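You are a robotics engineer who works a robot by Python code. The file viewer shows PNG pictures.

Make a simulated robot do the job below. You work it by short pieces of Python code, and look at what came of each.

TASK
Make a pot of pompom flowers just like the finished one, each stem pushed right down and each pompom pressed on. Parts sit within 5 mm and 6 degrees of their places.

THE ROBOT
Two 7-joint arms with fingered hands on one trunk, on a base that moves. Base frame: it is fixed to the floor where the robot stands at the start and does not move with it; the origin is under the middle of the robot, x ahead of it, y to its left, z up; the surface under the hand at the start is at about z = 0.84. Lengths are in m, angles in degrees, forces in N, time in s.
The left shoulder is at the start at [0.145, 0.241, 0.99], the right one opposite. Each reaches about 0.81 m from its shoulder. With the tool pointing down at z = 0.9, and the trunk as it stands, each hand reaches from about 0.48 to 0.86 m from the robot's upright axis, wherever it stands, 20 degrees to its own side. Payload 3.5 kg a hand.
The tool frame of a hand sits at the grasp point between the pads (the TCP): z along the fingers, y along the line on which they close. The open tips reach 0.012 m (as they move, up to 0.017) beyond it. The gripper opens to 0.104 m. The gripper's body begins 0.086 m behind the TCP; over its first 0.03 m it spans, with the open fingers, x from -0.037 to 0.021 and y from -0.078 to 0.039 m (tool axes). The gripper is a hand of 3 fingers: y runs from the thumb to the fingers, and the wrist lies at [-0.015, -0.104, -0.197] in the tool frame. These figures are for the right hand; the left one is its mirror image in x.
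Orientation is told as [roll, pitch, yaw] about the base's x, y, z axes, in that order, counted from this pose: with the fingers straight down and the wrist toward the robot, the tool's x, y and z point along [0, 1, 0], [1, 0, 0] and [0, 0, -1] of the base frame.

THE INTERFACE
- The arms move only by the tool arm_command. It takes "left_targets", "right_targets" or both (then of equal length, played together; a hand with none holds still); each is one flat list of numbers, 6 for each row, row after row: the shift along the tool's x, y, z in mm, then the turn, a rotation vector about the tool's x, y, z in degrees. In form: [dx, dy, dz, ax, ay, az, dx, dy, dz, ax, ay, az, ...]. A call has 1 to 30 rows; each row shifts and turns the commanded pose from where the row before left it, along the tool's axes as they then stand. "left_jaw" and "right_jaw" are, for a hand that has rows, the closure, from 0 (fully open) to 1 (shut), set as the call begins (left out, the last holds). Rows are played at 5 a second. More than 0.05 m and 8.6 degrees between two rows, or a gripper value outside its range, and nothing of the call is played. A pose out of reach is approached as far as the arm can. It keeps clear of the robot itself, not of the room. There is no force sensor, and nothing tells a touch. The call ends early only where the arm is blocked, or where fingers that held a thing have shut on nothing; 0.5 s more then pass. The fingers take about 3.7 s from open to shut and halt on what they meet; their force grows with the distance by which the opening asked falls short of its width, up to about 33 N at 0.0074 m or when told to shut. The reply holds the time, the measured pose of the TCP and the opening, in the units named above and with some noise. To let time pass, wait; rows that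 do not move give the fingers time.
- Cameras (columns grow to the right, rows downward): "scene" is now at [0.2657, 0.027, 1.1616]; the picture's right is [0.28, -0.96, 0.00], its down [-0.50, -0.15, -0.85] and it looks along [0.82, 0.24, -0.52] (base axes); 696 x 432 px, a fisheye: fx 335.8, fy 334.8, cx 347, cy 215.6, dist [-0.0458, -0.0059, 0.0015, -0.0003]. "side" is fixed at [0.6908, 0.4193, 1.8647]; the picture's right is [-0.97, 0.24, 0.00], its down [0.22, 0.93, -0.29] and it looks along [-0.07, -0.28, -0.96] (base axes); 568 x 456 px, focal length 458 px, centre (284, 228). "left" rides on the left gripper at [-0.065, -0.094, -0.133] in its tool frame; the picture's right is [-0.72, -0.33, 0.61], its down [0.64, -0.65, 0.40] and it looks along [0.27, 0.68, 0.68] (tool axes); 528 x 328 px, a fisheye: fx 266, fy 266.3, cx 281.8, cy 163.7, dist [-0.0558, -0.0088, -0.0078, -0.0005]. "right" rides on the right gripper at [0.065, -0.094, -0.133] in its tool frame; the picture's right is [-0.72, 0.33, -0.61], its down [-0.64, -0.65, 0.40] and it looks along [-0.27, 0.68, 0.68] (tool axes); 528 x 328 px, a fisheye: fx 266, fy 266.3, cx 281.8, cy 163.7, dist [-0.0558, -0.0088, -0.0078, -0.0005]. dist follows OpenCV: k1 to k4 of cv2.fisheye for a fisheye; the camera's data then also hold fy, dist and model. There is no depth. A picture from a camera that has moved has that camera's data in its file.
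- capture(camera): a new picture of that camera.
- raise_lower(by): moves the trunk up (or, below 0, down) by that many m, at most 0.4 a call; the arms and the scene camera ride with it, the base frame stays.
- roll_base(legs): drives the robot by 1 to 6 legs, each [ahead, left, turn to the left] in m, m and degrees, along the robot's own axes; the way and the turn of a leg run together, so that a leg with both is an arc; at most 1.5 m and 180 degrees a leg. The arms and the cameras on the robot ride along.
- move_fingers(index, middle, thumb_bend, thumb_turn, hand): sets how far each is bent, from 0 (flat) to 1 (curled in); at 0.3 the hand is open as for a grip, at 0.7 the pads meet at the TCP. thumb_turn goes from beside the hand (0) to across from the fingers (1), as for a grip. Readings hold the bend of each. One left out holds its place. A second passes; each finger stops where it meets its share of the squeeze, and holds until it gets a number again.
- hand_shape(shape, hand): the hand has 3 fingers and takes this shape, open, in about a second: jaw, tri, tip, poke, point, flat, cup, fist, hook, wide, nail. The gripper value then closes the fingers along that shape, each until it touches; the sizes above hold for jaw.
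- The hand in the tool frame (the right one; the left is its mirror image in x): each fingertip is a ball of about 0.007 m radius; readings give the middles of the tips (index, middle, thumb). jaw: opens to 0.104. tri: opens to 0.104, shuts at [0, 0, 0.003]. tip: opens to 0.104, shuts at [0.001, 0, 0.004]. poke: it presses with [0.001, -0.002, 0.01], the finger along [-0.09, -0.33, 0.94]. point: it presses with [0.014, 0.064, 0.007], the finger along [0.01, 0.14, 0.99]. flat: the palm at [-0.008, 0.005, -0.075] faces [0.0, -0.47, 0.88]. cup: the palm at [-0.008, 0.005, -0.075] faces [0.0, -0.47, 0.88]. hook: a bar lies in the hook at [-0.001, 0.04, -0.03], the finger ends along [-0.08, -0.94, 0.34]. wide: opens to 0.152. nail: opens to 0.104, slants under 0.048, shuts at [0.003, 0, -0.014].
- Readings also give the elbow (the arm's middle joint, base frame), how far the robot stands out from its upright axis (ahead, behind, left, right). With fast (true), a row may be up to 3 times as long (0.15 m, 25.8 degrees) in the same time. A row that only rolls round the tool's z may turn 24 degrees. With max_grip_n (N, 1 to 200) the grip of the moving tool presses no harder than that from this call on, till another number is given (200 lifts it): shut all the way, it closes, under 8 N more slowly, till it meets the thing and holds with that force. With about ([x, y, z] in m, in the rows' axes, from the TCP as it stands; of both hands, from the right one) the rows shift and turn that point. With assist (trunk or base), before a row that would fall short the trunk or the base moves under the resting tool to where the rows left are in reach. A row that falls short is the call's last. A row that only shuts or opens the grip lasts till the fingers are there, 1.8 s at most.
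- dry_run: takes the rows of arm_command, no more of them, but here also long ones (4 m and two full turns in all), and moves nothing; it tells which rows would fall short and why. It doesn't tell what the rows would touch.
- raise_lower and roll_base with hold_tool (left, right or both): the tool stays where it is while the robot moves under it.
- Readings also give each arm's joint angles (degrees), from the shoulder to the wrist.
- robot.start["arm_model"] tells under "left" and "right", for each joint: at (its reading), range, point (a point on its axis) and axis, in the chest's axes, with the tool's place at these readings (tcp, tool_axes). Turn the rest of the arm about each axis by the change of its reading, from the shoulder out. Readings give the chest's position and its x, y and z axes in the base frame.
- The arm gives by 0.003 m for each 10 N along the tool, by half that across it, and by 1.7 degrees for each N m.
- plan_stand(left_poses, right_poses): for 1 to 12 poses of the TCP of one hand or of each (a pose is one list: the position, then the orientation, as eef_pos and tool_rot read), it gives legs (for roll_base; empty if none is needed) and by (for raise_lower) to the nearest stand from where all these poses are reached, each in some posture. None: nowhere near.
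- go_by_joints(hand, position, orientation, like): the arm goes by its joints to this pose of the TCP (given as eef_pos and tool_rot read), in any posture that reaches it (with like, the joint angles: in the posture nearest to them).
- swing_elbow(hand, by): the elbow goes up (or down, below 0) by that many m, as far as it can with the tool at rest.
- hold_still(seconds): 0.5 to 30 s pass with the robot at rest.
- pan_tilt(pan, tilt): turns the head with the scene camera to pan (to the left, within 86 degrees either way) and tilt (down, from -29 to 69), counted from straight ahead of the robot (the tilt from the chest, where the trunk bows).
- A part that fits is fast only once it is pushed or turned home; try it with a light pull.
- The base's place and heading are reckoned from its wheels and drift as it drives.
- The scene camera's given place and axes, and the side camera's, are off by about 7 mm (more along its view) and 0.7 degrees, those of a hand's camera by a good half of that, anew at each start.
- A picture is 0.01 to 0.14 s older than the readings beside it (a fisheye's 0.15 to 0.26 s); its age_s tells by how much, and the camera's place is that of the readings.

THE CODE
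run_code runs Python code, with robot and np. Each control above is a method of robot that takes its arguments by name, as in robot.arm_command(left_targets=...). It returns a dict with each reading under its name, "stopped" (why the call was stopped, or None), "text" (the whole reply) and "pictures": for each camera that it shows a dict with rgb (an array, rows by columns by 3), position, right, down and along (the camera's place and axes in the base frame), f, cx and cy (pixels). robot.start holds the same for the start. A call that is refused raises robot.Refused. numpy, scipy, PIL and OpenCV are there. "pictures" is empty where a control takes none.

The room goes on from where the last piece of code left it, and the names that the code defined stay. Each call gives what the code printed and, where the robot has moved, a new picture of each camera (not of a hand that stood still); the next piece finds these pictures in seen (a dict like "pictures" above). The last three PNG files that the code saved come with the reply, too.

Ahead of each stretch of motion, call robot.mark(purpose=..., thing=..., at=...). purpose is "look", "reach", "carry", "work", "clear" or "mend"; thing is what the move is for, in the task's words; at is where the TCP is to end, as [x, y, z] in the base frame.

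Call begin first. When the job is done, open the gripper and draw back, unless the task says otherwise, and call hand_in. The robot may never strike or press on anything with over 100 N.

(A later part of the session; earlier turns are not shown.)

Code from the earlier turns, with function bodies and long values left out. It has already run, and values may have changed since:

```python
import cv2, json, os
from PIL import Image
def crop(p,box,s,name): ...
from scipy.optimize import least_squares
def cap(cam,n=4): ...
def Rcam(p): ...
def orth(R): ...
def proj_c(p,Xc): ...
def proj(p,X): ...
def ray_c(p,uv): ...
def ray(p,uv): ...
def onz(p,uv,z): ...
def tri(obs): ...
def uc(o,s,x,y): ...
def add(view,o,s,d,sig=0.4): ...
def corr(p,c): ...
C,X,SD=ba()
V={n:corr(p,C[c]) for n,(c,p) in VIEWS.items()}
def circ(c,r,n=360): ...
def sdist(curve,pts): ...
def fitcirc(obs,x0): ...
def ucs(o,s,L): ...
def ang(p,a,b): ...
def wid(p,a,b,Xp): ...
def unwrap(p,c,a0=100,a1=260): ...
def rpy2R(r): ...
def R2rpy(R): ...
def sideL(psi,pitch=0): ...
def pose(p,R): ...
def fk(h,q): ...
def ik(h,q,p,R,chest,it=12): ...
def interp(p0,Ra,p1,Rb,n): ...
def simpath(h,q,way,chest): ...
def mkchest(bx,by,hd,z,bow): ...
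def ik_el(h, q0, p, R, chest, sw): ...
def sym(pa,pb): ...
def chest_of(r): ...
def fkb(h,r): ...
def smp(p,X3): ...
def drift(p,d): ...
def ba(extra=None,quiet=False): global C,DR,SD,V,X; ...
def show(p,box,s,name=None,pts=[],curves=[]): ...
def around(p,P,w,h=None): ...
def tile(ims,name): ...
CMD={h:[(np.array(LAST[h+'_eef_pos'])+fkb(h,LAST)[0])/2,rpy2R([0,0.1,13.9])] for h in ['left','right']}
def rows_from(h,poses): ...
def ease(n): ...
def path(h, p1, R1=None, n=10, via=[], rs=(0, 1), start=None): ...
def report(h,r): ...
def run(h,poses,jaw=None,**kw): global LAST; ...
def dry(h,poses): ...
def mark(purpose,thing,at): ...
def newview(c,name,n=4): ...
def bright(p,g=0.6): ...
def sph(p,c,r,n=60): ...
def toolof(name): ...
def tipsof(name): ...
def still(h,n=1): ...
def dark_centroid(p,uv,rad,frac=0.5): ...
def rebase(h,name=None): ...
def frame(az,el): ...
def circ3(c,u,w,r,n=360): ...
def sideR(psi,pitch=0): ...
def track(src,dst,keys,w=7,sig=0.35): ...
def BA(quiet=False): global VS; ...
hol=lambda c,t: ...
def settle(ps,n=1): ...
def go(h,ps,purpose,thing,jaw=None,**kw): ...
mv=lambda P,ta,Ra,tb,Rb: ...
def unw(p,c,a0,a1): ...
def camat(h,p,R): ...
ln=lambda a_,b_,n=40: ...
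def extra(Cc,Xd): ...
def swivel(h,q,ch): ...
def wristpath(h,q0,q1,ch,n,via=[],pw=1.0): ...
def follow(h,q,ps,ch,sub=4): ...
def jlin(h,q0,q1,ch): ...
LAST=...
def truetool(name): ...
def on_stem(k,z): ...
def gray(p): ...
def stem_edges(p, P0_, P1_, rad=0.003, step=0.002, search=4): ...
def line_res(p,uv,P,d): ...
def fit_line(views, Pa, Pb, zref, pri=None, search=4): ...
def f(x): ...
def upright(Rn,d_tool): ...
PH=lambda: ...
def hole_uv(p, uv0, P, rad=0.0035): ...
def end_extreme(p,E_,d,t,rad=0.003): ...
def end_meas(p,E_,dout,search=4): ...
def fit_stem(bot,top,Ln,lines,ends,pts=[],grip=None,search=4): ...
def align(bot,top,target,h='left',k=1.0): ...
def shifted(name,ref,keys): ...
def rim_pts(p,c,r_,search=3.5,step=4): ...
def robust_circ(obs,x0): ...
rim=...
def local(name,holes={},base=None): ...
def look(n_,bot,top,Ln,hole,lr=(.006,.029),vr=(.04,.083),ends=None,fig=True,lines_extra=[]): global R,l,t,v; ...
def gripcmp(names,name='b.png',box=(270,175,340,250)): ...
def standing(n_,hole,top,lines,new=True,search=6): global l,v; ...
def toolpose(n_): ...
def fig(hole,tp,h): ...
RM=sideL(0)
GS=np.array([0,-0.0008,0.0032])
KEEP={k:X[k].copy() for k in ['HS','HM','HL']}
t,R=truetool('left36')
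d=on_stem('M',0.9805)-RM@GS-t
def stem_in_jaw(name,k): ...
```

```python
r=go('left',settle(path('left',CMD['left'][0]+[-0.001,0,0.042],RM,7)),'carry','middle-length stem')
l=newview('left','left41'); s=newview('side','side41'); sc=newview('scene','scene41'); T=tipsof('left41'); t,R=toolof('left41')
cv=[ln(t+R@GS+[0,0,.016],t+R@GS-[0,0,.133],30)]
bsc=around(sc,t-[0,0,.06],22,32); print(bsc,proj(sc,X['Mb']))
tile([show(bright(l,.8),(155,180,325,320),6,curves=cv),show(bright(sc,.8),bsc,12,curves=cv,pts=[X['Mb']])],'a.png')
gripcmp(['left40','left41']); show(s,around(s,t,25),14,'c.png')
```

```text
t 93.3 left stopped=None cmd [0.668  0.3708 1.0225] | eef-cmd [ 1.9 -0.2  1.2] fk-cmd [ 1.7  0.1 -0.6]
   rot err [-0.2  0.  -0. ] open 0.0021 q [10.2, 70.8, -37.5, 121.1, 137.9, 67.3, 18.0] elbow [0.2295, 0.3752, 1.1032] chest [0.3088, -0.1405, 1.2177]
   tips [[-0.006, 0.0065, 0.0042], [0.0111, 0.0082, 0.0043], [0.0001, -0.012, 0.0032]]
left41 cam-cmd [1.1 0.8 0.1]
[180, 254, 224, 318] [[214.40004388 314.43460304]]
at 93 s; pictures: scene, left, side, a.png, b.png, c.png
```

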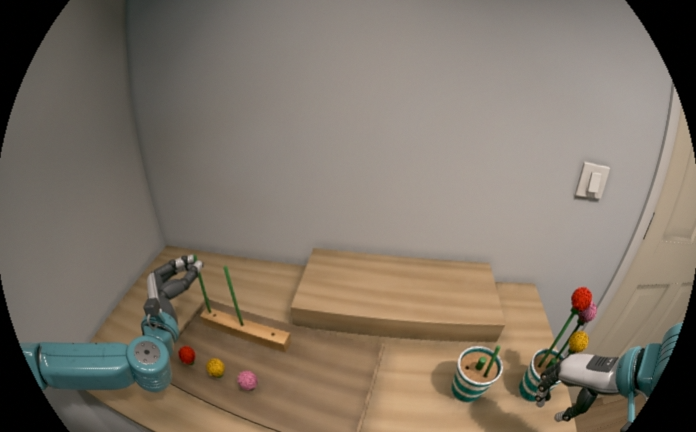

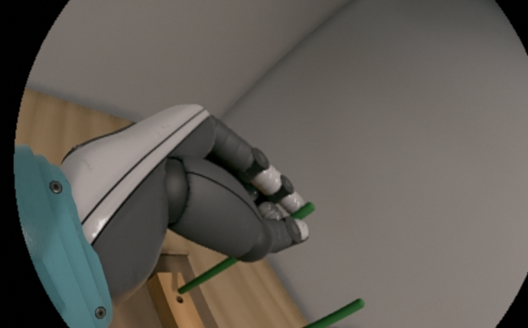

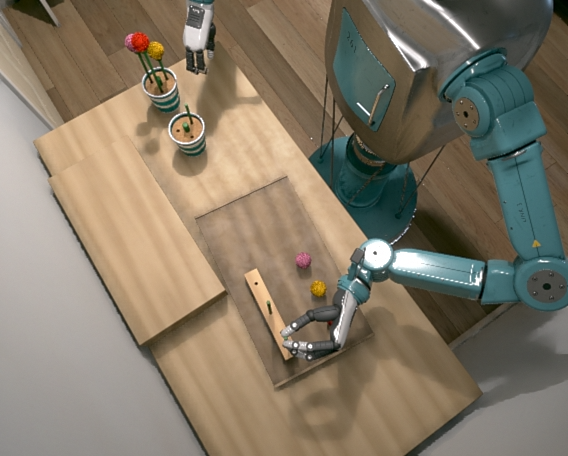

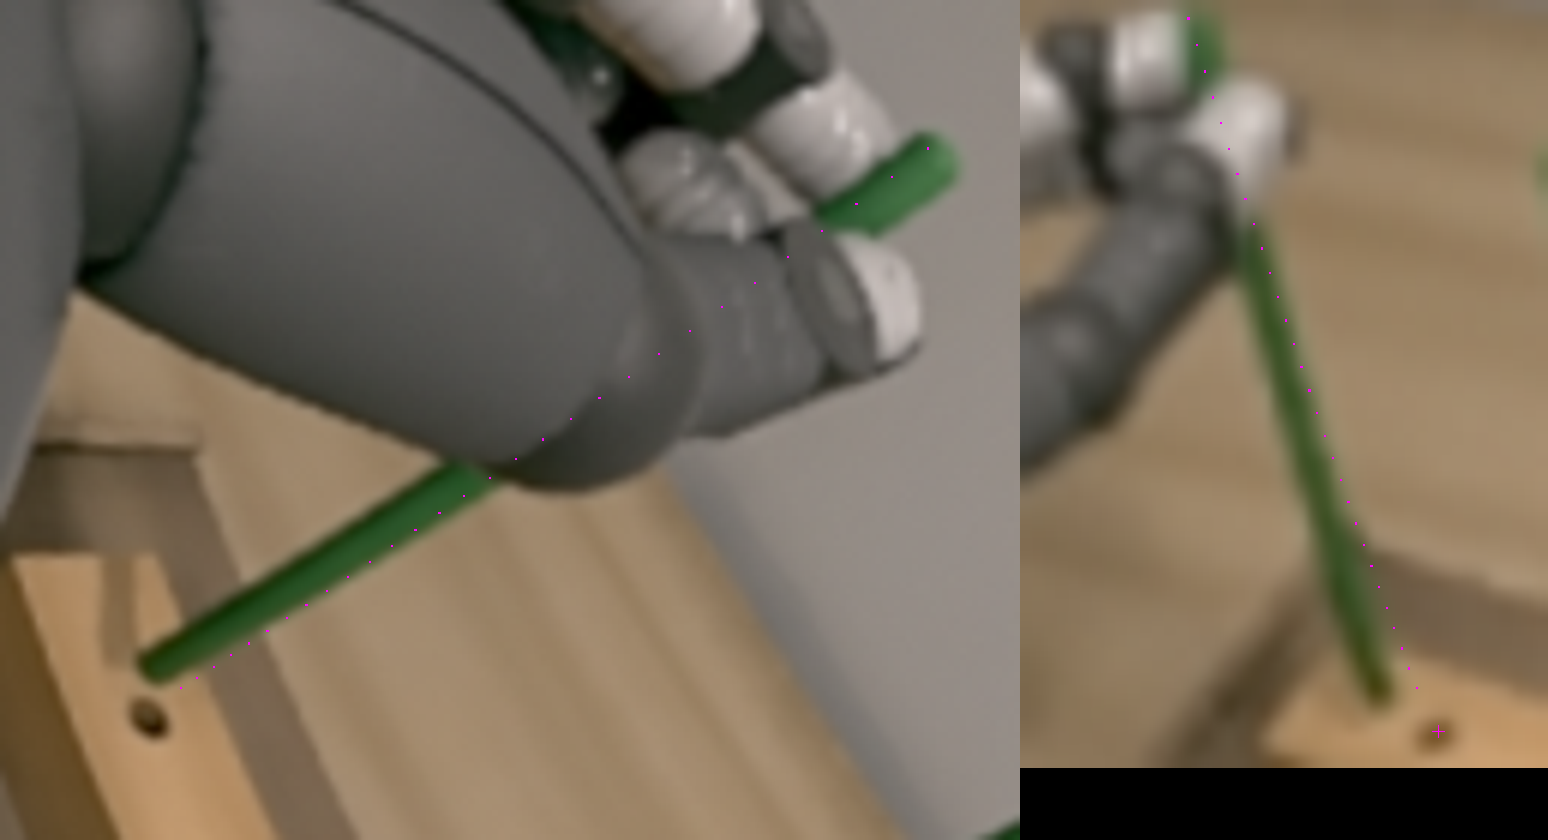

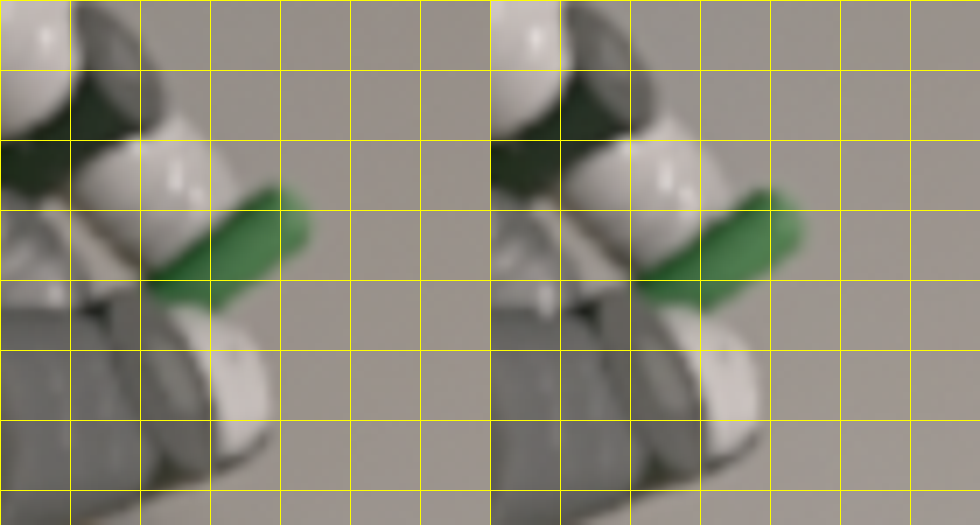

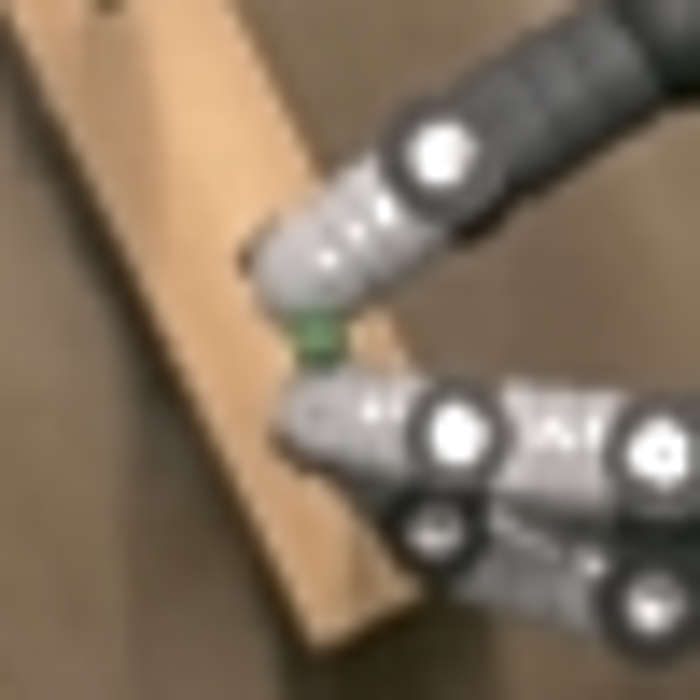

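```python
def inhand(Ln,xt,uv_top,uv_bot,d_sc,ref):
    def f(x):
        return np.r_[(proj(l,x[:3])[0]-uv_top)/.3,(proj(l,x[3:])[0]-uv_bot)/.3,(proj(sc,x[3:])[0]-proj(sc,ref)[0]-d_sc)/.4,(R.T@(x[:3]-t)-[xt,-0.0018,0.004])/.0008,(np.linalg.norm(x[:3]-x[3:])-Ln+.0015)/.001]
    so=least_squares(f,np.r_[t+[0,0,.016],t-[0,0,Ln-.016]],x_scale=.001); a_,b_=(so.x.reshape(2,3)-t)@R; print(a_,b_,np.linalg.norm(a_-b_),so.fun.round(1)); return a_,b_
LM=0.149
top_t,bot_t=inhand(LM,-.0165,uc((155,180),6,940,155),uc((155,180),6,155,668),(np.array([1380,693])-[1435,735])/12,X['Mb'])
Rs=upright(sideL(-50),top_t-bot_t); pp=X['HM']+[0,0,0.018]-Rs@bot_t; p0=CMD['left'][0]
ps=path('left',pp,Rs,24,via=[p0+[-0.06,-0.02,0.07],[0.68,0.15,1.11],pp+[0.0,0.03,0.05]],rs=(0.05,0.9))
print(np.array([p+R_@bot_t for p,R_ in ps])[1::2].round(3))
r=go('left',settle(ps),'carry','middle-length stem')
newview('left','left42'); newview('right','right42'); l,v=local('left42'),local('right42'); t,R=toolpose('42')
cv=[ln(X['HM'],X['HM']+[0,0,.17],35),circ(rim[:3],rim[3],60)]+[circ(X[k],.0035,16) for k in ['HS','HL','HM']]
show(bright(l,.7),(130,190,325,320),6,'a.png',curves=cv,pts=[t+R@bot_t]); show(bright(v,.8),(250,20,420,155),7,'b.png',curves=cv,pts=[t+R@bot_t])
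```

```text
[-0.01658539 -0.0019488   0.00410627] [ 0.13059494  0.00183795 -0.00272643] 0.14738749493411937 [-0.  -0.   0.2 -0.2  0.   0.9 -0.1 -0.2  0.1 -0.1]
[[ 0.655  0.365  0.906]
 [ 0.646  0.34   0.926]
 [ 0.65   0.297  0.943]
 [ 0.662  0.242  0.956]
 [ 0.682  0.181  0.964]
 [ 0.705  0.116  0.969]
 [ 0.73   0.052  0.971]
 [ 0.754 -0.008  0.97 ]
 [ 0.775 -0.061  0.966]
 [ 0.792 -0.105  0.959]
 [ 0.803 -0.135  0.948]
 [ 0.806 -0.149  0.936]]
t 98.4 left stopped=None cmd [ 0.8053 -0.1454  1.0667] | eef-cmd [0.2 0.3 0.7] fk-cmd [ 0.4 -0.  -0.5]
   rot err [ 0.01 -0.08 -0.26] open 0.0021 q [42.8, 9.0, -65.5, 103.8, 143.3, 48.7, -20.9] elbow [0.449, 0.1636, 0.9774] chest [0.3089, -0.1405, 1.2175]
   tips [[-0.006, 0.0065, 0.0042], [0.0111, 0.0082, 0.0043], [0.0001, -0.012, 0.0032]]
left42 cam-cmd [-0.2  1.2 -0.5]
right42 cam-cmd [-0.7  0.6  1.3]
  left42 shift [ 0.5 -0.5  1.4] 41 rms 0.15
  right42 shift [ 0.2 -0.4  0.1] 87 rms 0.11
at 98 s; pictures: scene, left, side, a.png, b.png
```

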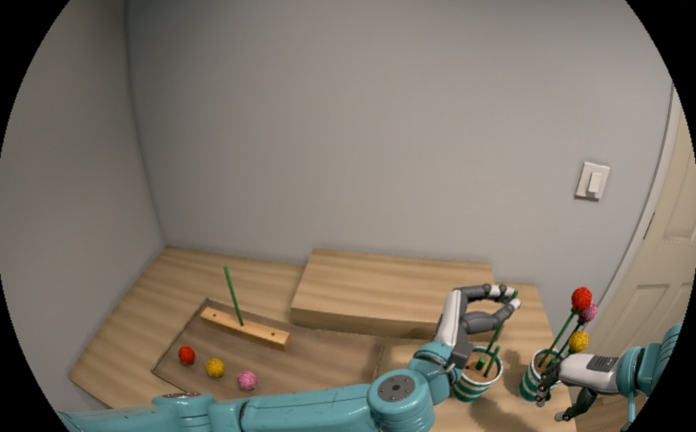

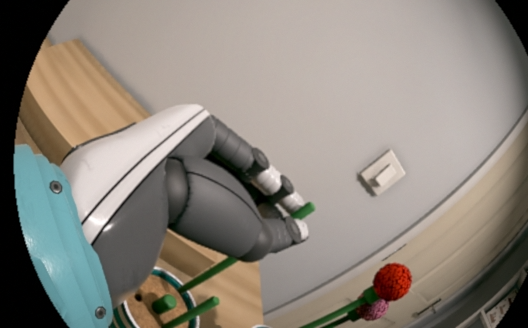

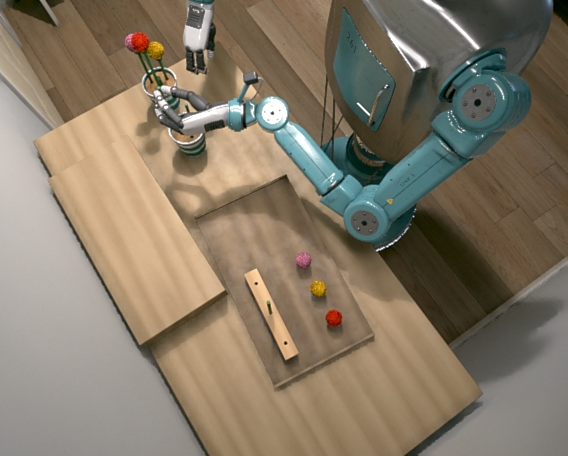

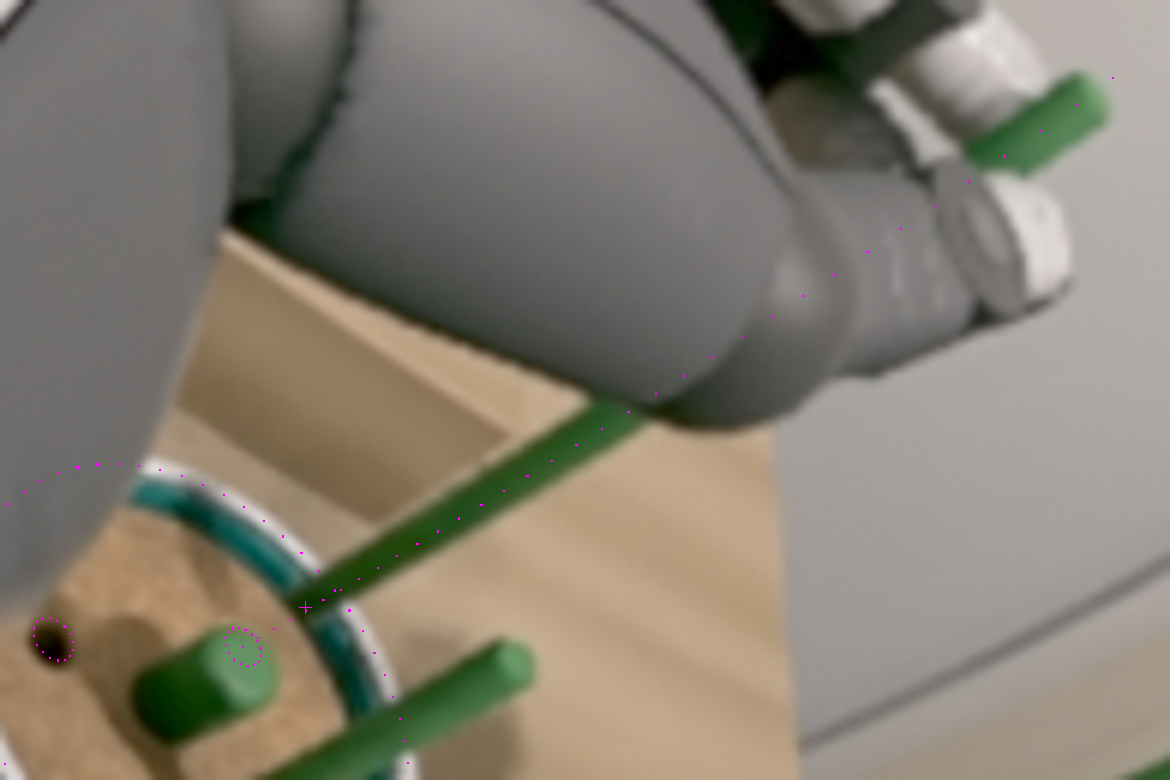

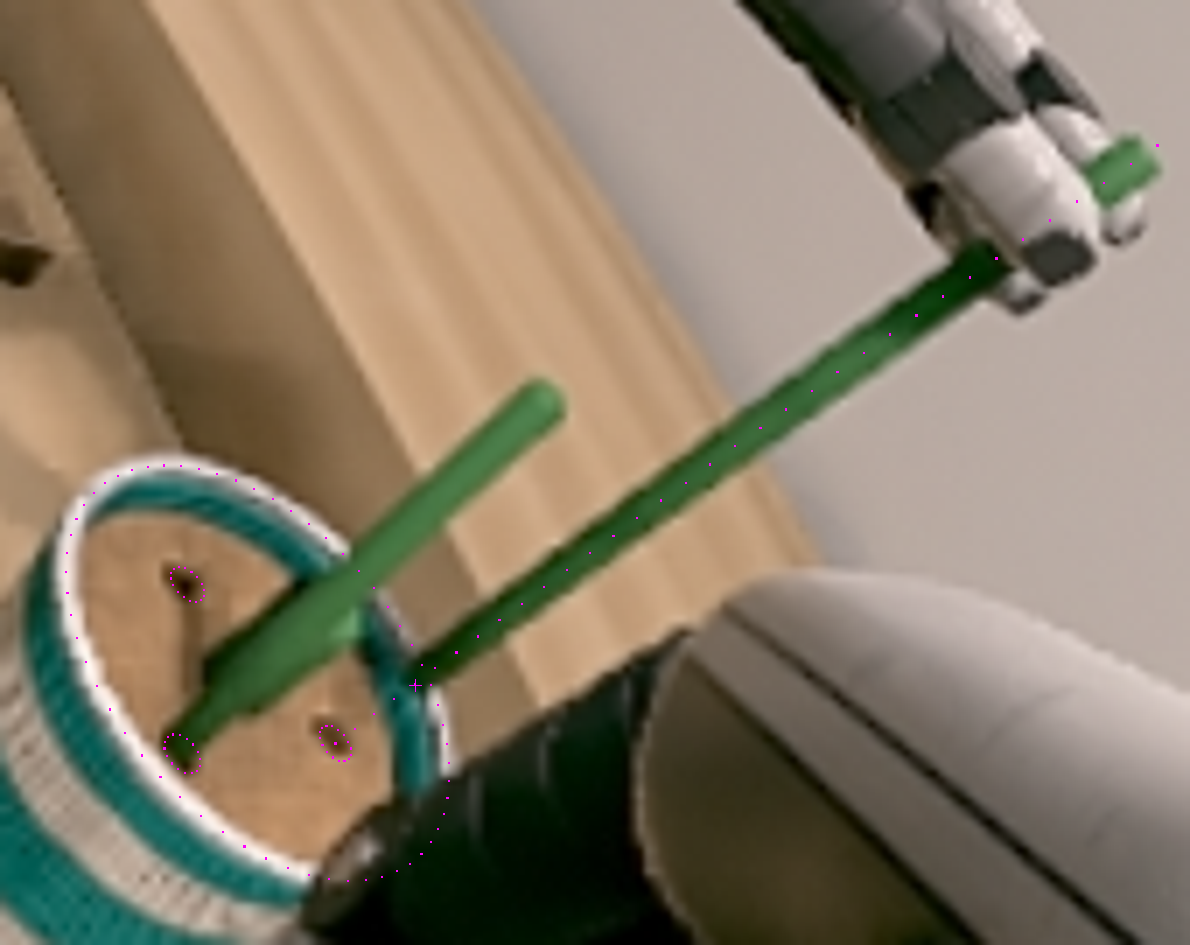

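```python
bot,top=fit_stem(t+R@bot_t,t+R@top_t,LM,[(l,.008,.065,.2),(v,.008,.115,.2)],[(v,1,.5),(l,1,.5)])
print('bot-hole',((bot-X['HM'])*1e3).round(1),((top-t)@R).round(4))
r=go('left',settle(path('left',CMD['left'][0]+X['HM']+[0,0,.006]-bot,None,4)),'carry','middle-length stem')
b0=X['HM']+[0,0,.006]; bot,top=look('43',b0,b0+top-bot,LM,'HM',ends=[('v',1),('l',1)],lr=(.015,.065),vr=(.02,.115))
```

```text
lines [(35, -0.0, 0.06), (71, 0.0, 0.05)] ends [-0.8  0.4] pts []
  bot [ 0.8068 -0.1481  0.9368] top [ 0.8059 -0.1492  1.0858] tilt [-0.31 -0.45]
bot-hole [ 0.4  0.9 18.7] [-0.0175 -0.0026  0.0039]
t 99.4 left stopped=None cmd [ 0.8049 -0.1463  1.054 ] | eef-cmd [0.1 1.5 1. ] fk-cmd [-0.3  0.5 -0.2]
   rot err [ 0.01 -0.08 -0.16] open 0.0021 q [41.4, 9.0, -65.7, 102.5, 140.8, 47.3, -19.3] elbow [0.4402, 0.1652, 0.9749] chest [0.3089, -0.1405, 1.2175]
   tips [[-0.006, 0.0065, 0.0042], [0.0111, 0.0082, 0.0043], [0.0001, -0.012, 0.0032]]
left43 cam-cmd [-0.9  0.7  1. ]
right43 cam-cmd [-0.7  0.6  1.3]
  left43 shift [ 1.2 -1.4  0.3] 44 rms 0.12
  right43 shift [ 0.2 -0.4  0.1] 90 rms 0.12
  lines [(30, -0.0, 0.05), (63, -0.0, 0.05)] ends [ 0.3 -0.2] pts []
  bot [ 0.8069 -0.1503  0.9239] top [ 0.8064 -0.1513  1.0729] tilt [-0.19 -0.37]
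bot-hole [ 0.6 -1.3  5.7] in hand [ 0.1317  0.0025 -0.0029] [-0.0171 -0.002   0.0045] hand-cmd [ 0.4 -1.1  1.5]
at 99 s; pictures: scene, left, side, a.png
```

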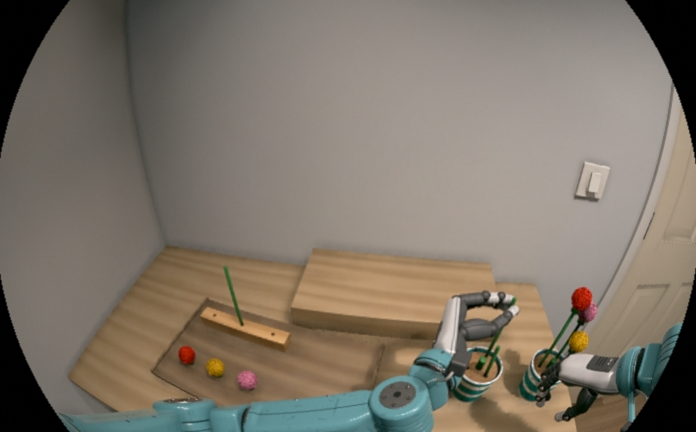

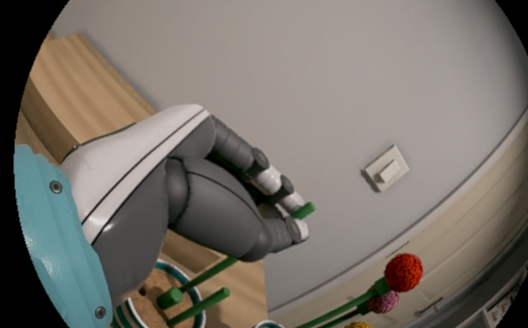

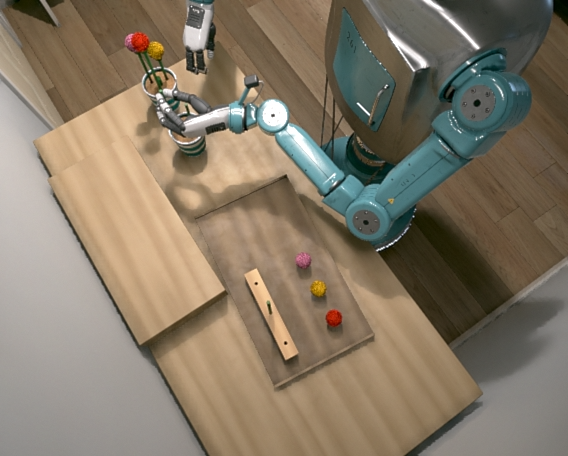

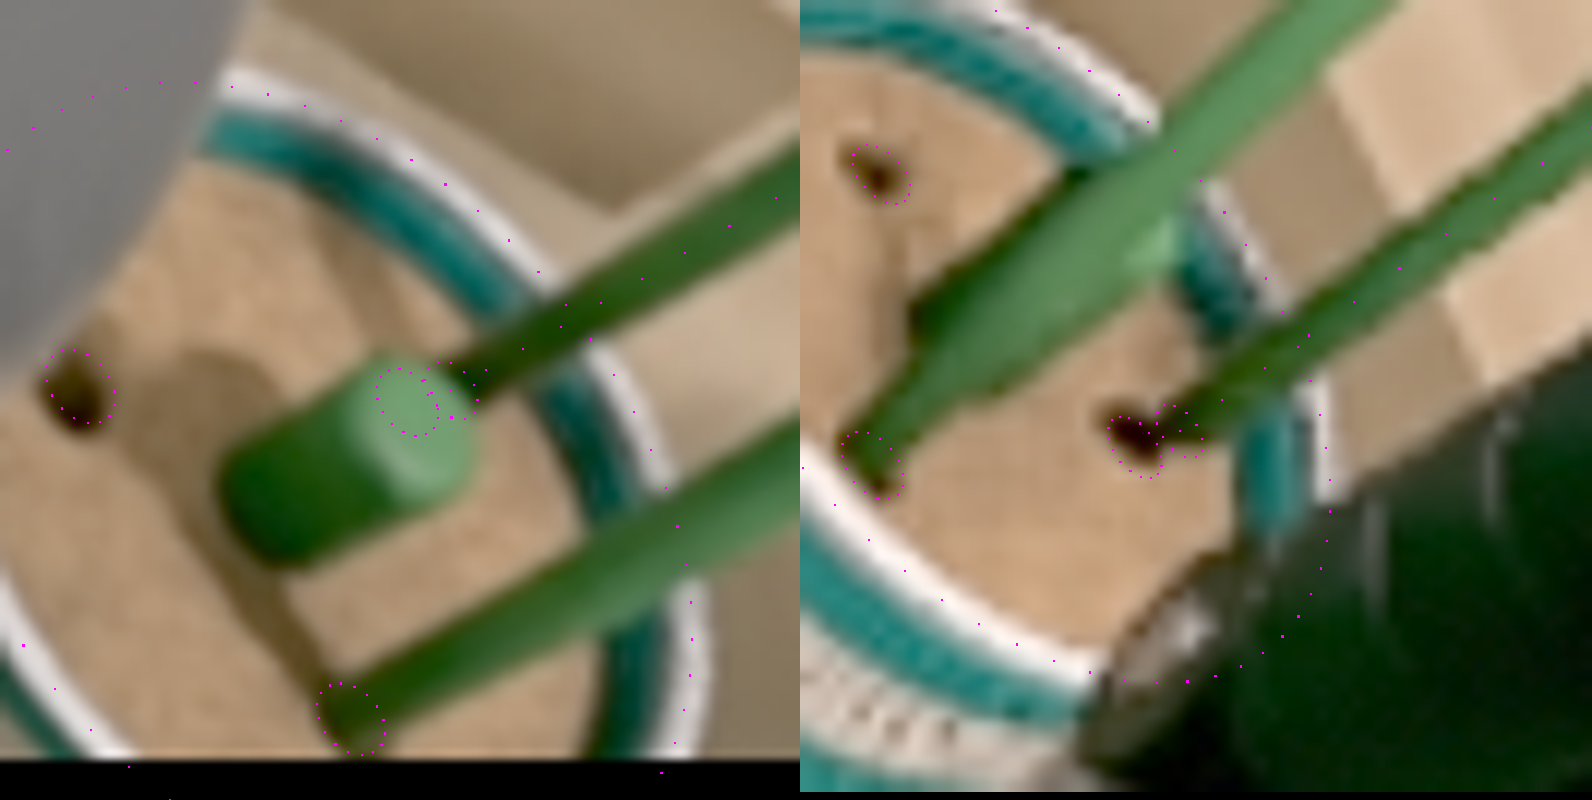

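```python
for k in ['HS','HM','HL']: X[k]=X[k]+np.array([-0.0004,0.0001,0])
p0=CMD['left'][0]; c_=np.array([-0.001,0.0013,0])
ps=path('left',p0+c_+[0,0,-.001],None,2); ps+=path('left',p0+c_+[0,0,-0.0085],None,4,start=ps[-1])
r=go('left',settle(ps),'work','middle-length stem')
b0=X['HM']+[0,0,-.003]; bot,top=look('44',b0,b0+top-bot,LM,'HM',ends=[('v',1),('l',1)],lr=(.022,.065),vr=(.028,.115)); gripcmp(['left43','left44'])
```

```text
t 101.0 left stopped=None cmd [ 0.8039 -0.145   1.0455] | eef-cmd [ 0.7 -0.2  0.9] fk-cmd [ 0.3  0.2 -0.5]
   rot err [ 0.15 -0.09 -0.17] open 0.0021 q [40.4, 9.1, -65.7, 101.6, 139.1, 46.3, -18.0] elbow [0.4376, 0.1623, 0.9703] chest [0.3089, -0.1405, 1.2175]
   tips [[-0.006, 0.0065, 0.0042], [0.0111, 0.0082, 0.0043], [0.0001, -0.012, 0.0032]]
left44 cam-cmd [-0.2 -0.5 -1.6]
right44 cam-cmd [-0.7  0.6  1.3]
  left44 shift [ 0.7 -0.8  0.7] 51 rms 0.26
  right44 shift [ 0.2 -0.4  0.1] 87 rms 0.1
  lines [(23, -0.0, 0.06), (58, 0.0, 0.06)] ends [ 0.1 -0. ] pts []
  bot [ 0.8052 -0.1486  0.9138] top [ 0.8056 -0.1506  1.0628] tilt [ 0.17 -0.75]
bot-hole [-0.7  0.3 -4.3] in hand [ 0.1312  0.0022 -0.0042] [-0.0175 -0.002   0.0046] hand-cmd [ 0.6 -1.6 -0.5]
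at 101 s; pictures: scene, left, side, a.png, b.png
```

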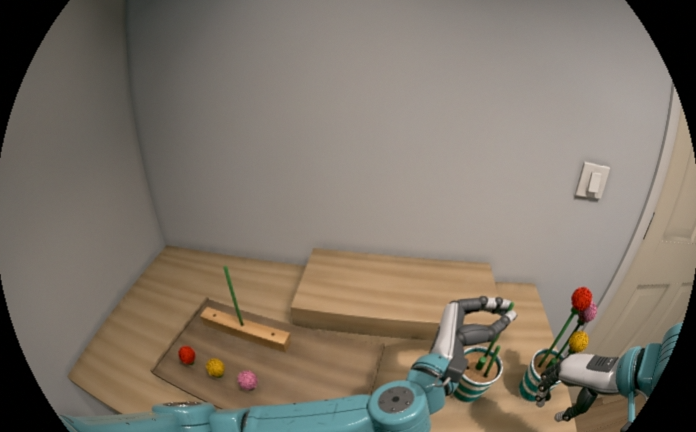

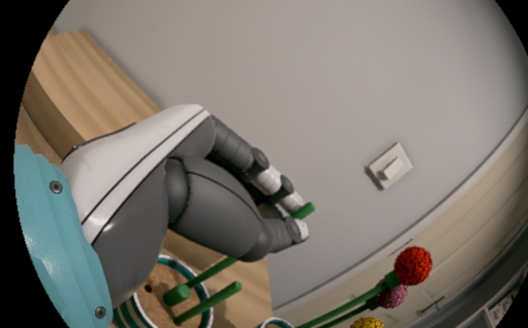

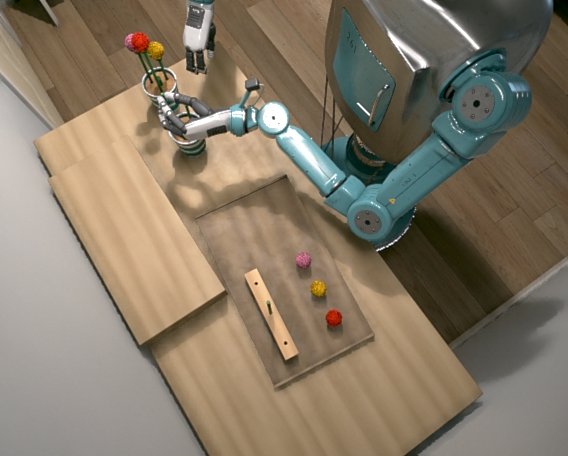

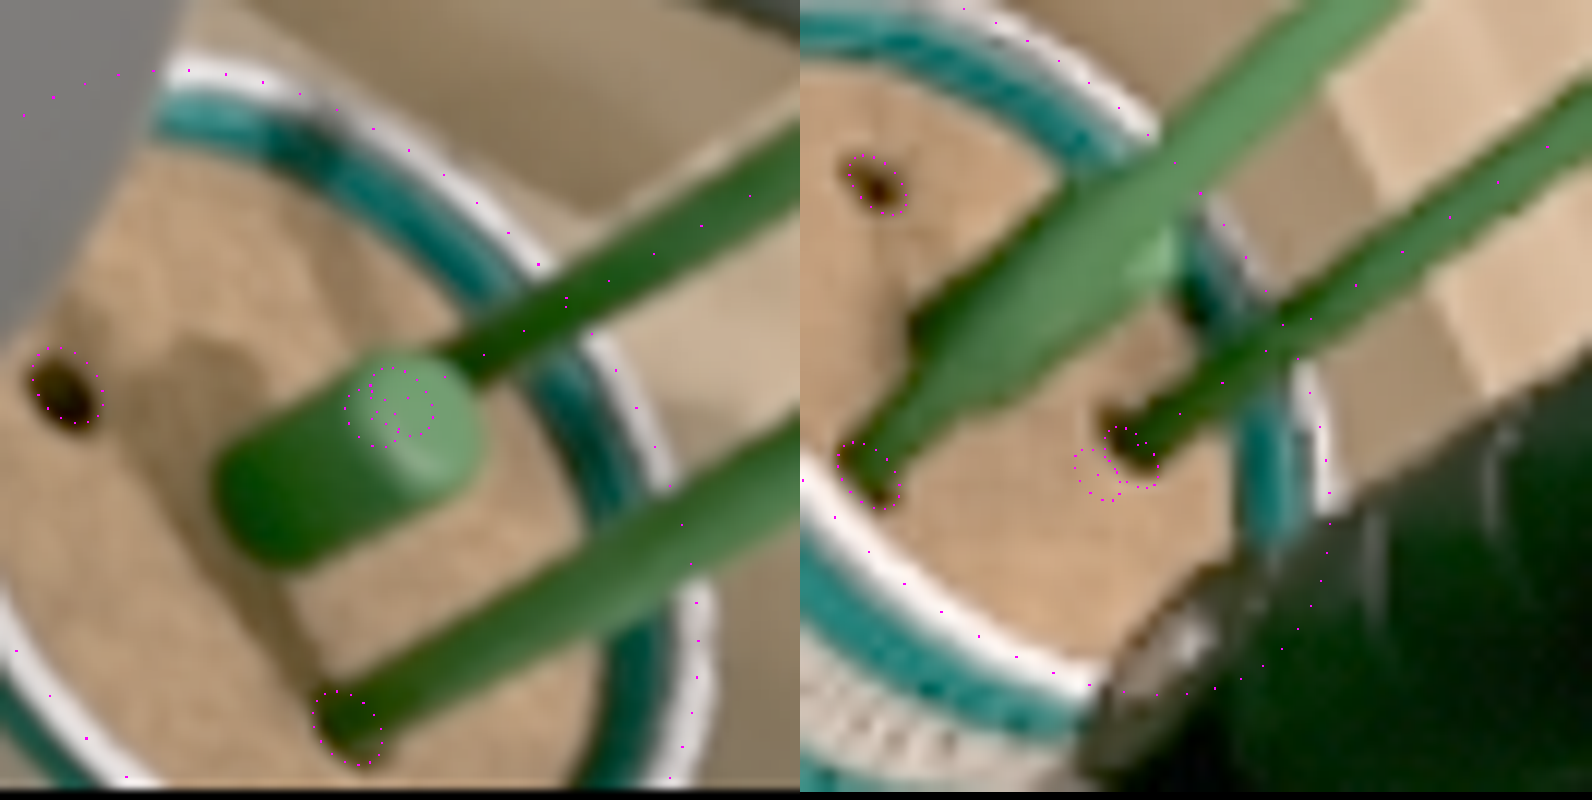

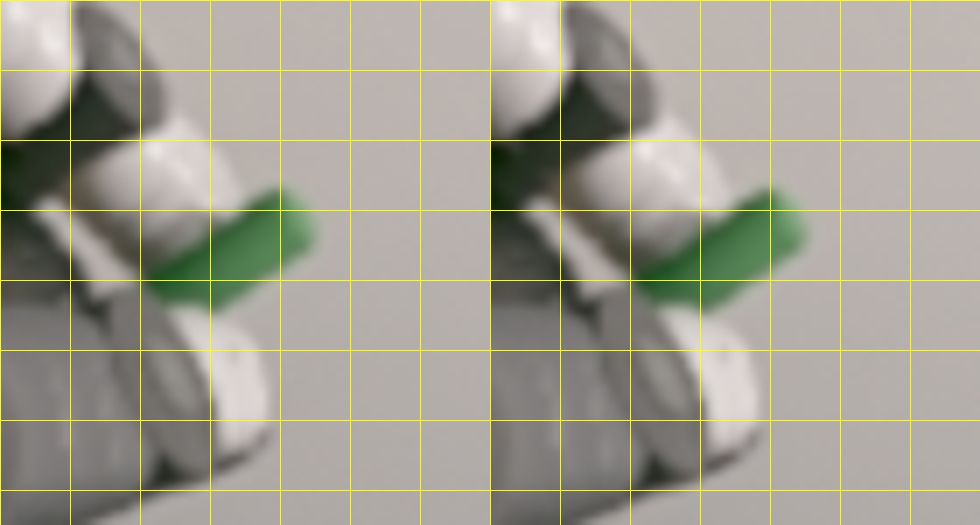

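```python
import inspect
ims=[]
for c in ['scene','side','left','right']:
    p=newview(c,c+'45'); ims.append(Image.fromarray(p['rgb']))
tile([ims[0].resize((1044,648)),ims[1].resize((807,648))],'a.png'); tile([ims[2].resize((924,574)),ims[3].resize((924,574))],'b.png')
print({k:v for k,v in LAST.items() if k not in('pictures','text')})
```

```text
left45 cam-cmd [-0.2 -0.5 -1.6]
right45 cam-cmd [-0.7  0.6  1.3]
{'stopped': None, 'clock': 101.0, 'left_eef_pos': [0.8046, -0.1452, 1.0464], 'left_tool_rot': [-92.6, 1.3, 39.8], 'left_opening': 0.0021, 'left_shape': 'jaw', 'left_bend': [0.69, 0.7, 0.68, 1.0], 'left_fingertips': [[-0.006, 0.0065, 0.0042], [0.0111, 0.0082, 0.0043], [0.0001, -0.012, 0.0032]], 'left_joint angles': [40.4, 9.1, -65.7, 101.6, 139.1, 46.3, -18.0], 'left_elbow': [0.4376, 0.1623, 0.9703], 'right_eef_pos': [0.7076, -0.2772, 0.971], 'right_tool_rot': [0.1, 0.1, 55.9], 'right_opening': 0.0253, 'right_shape': 'jaw', 'right_bend': [0.6, 0.6, 0.6, 1.0], 'right_fingertips': [[0.0066, 0.0197, 0.0048], [-0.0108, 0.0201, 0.0036], [0.0003, -0.0212, 0.0031]], 'right_joint angles': [88.1, 76.7, -91.7, 134.2, 68.8, -49.1, 21.3], 'right_elbow': [0.5494, -0.6235, 1.2014], "left joints allow a turn about the tool's z of": [360.0, -20.0], 'trunk travel left (down, up)': [-0.312, 0.442], 'robot x, y, heading': [0.2677, -0.1519, 13.9], 'stands out': [0.555, 0.24, 0.323, 0.591], 'chest position': [0.3089, -0.1405, 1.2175], 'chest axes': [[0.964, 0.2385, -0.1179], [-0.2401, 0.9707, 0.0], [0.1144, 0.0283, 0.993]], 'head pan, tilt': [16.2, 31.5]}
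at 101 s; pictures: a.png, b.png
```

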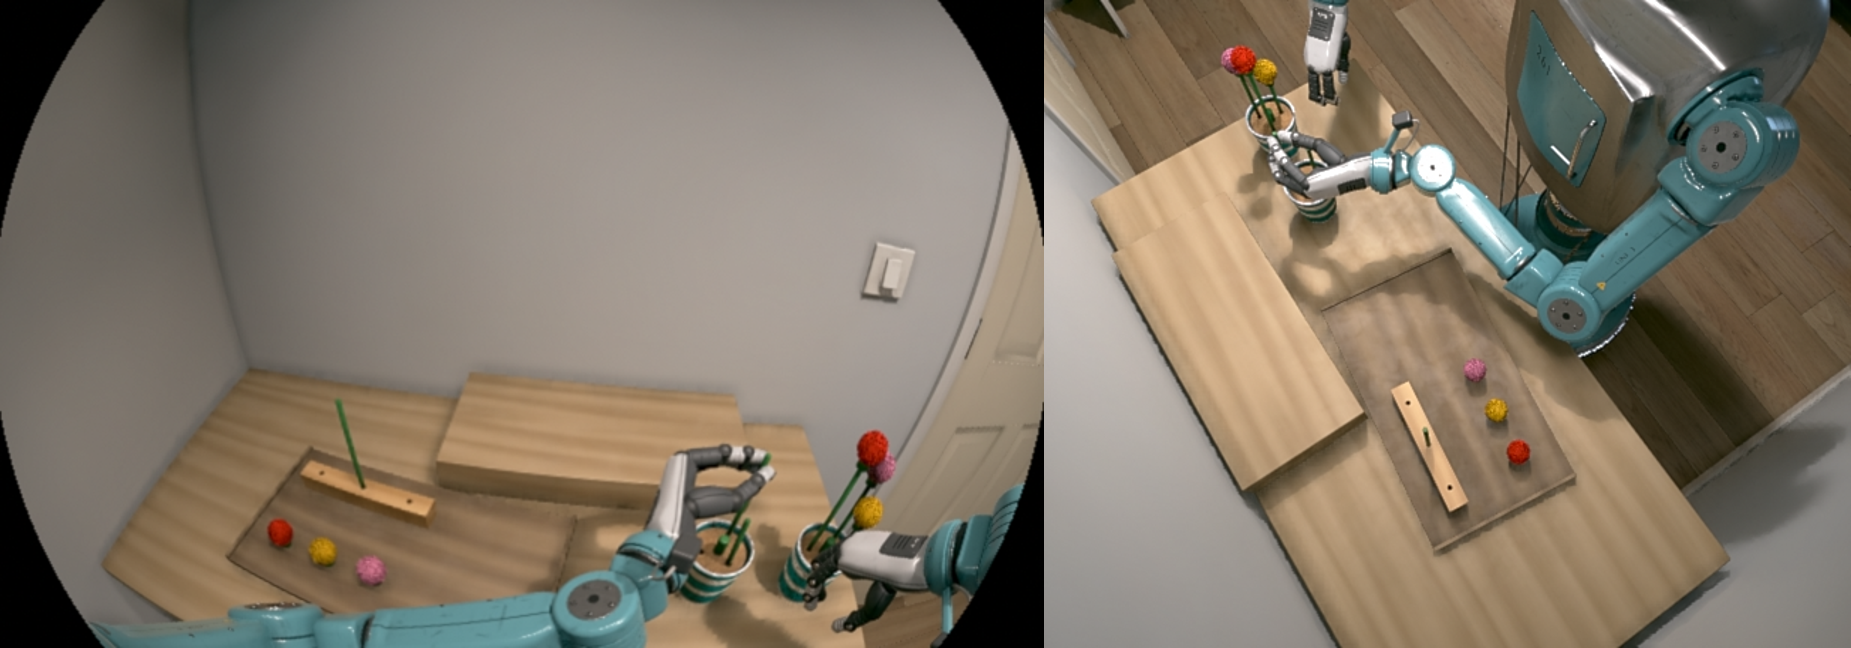

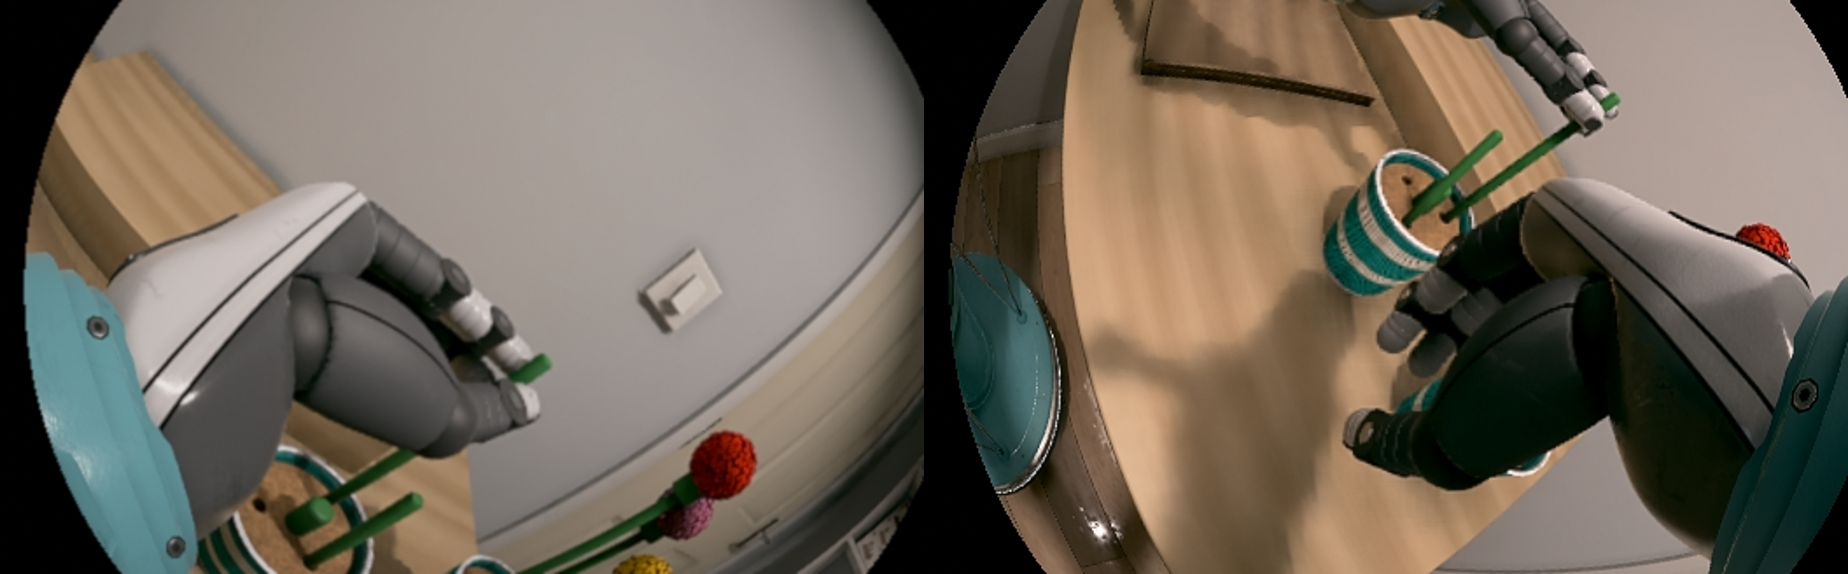

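```python
p,Rc=CMD['left']
ps=settle(path('left',p+[0,0.0013,-0.023],Rc,6),1)
r=go('left',ps,'carry','middle stem')
top=standing('46','HM',[0.8056,-0.1493,1.040],[('v',.04,.10),('l',.075,.10)])
tile([Image.fromarray(V['left46']['rgb']).resize((924,574)),Image.fromarray(V['right46']['rgb']).resize((924,574))],'b.png')
gripcmp(['left45','left46'],'a.png')
```

```text
t 102.5 left stopped=None cmd [ 0.8039 -0.1437  1.0225] | eef-cmd [ 0.3 -0.8  1.1] fk-cmd [ 0.  -0.1  0.9]
   rot err [ 0.07 -0.3  -0.16] open 0.0021 q [38.2, 9.1, -65.6, 98.8, 134.7, 43.4, -14.5] elbow [0.4275, 0.1562, 0.9652] chest [0.3089, -0.1405, 1.2175]
   tips [[-0.006, 0.0065, 0.0042], [0.0111, 0.0082, 0.0043], [0.0001, -0.012, 0.0032]]
left46 cam-cmd [-0.7 -0.1  0.5]
right46 cam-cmd [-0.7  0.6  1.3]
  left46 shift [ 0.8 -0.9  1.4] 64 rms 0.21
  right46 shift [ 0.2 -0.4  0.1] 81 rms 0.12
top [ 0.8046 -0.1489  1.042 ] length over plug 123.9 tilt [-0.4 -0.5] foot [-0.5  1.   0. ] [-0.1  0.2] [39, 14]
at 103 s; pictures: scene, left, side, b.png, a.png
```

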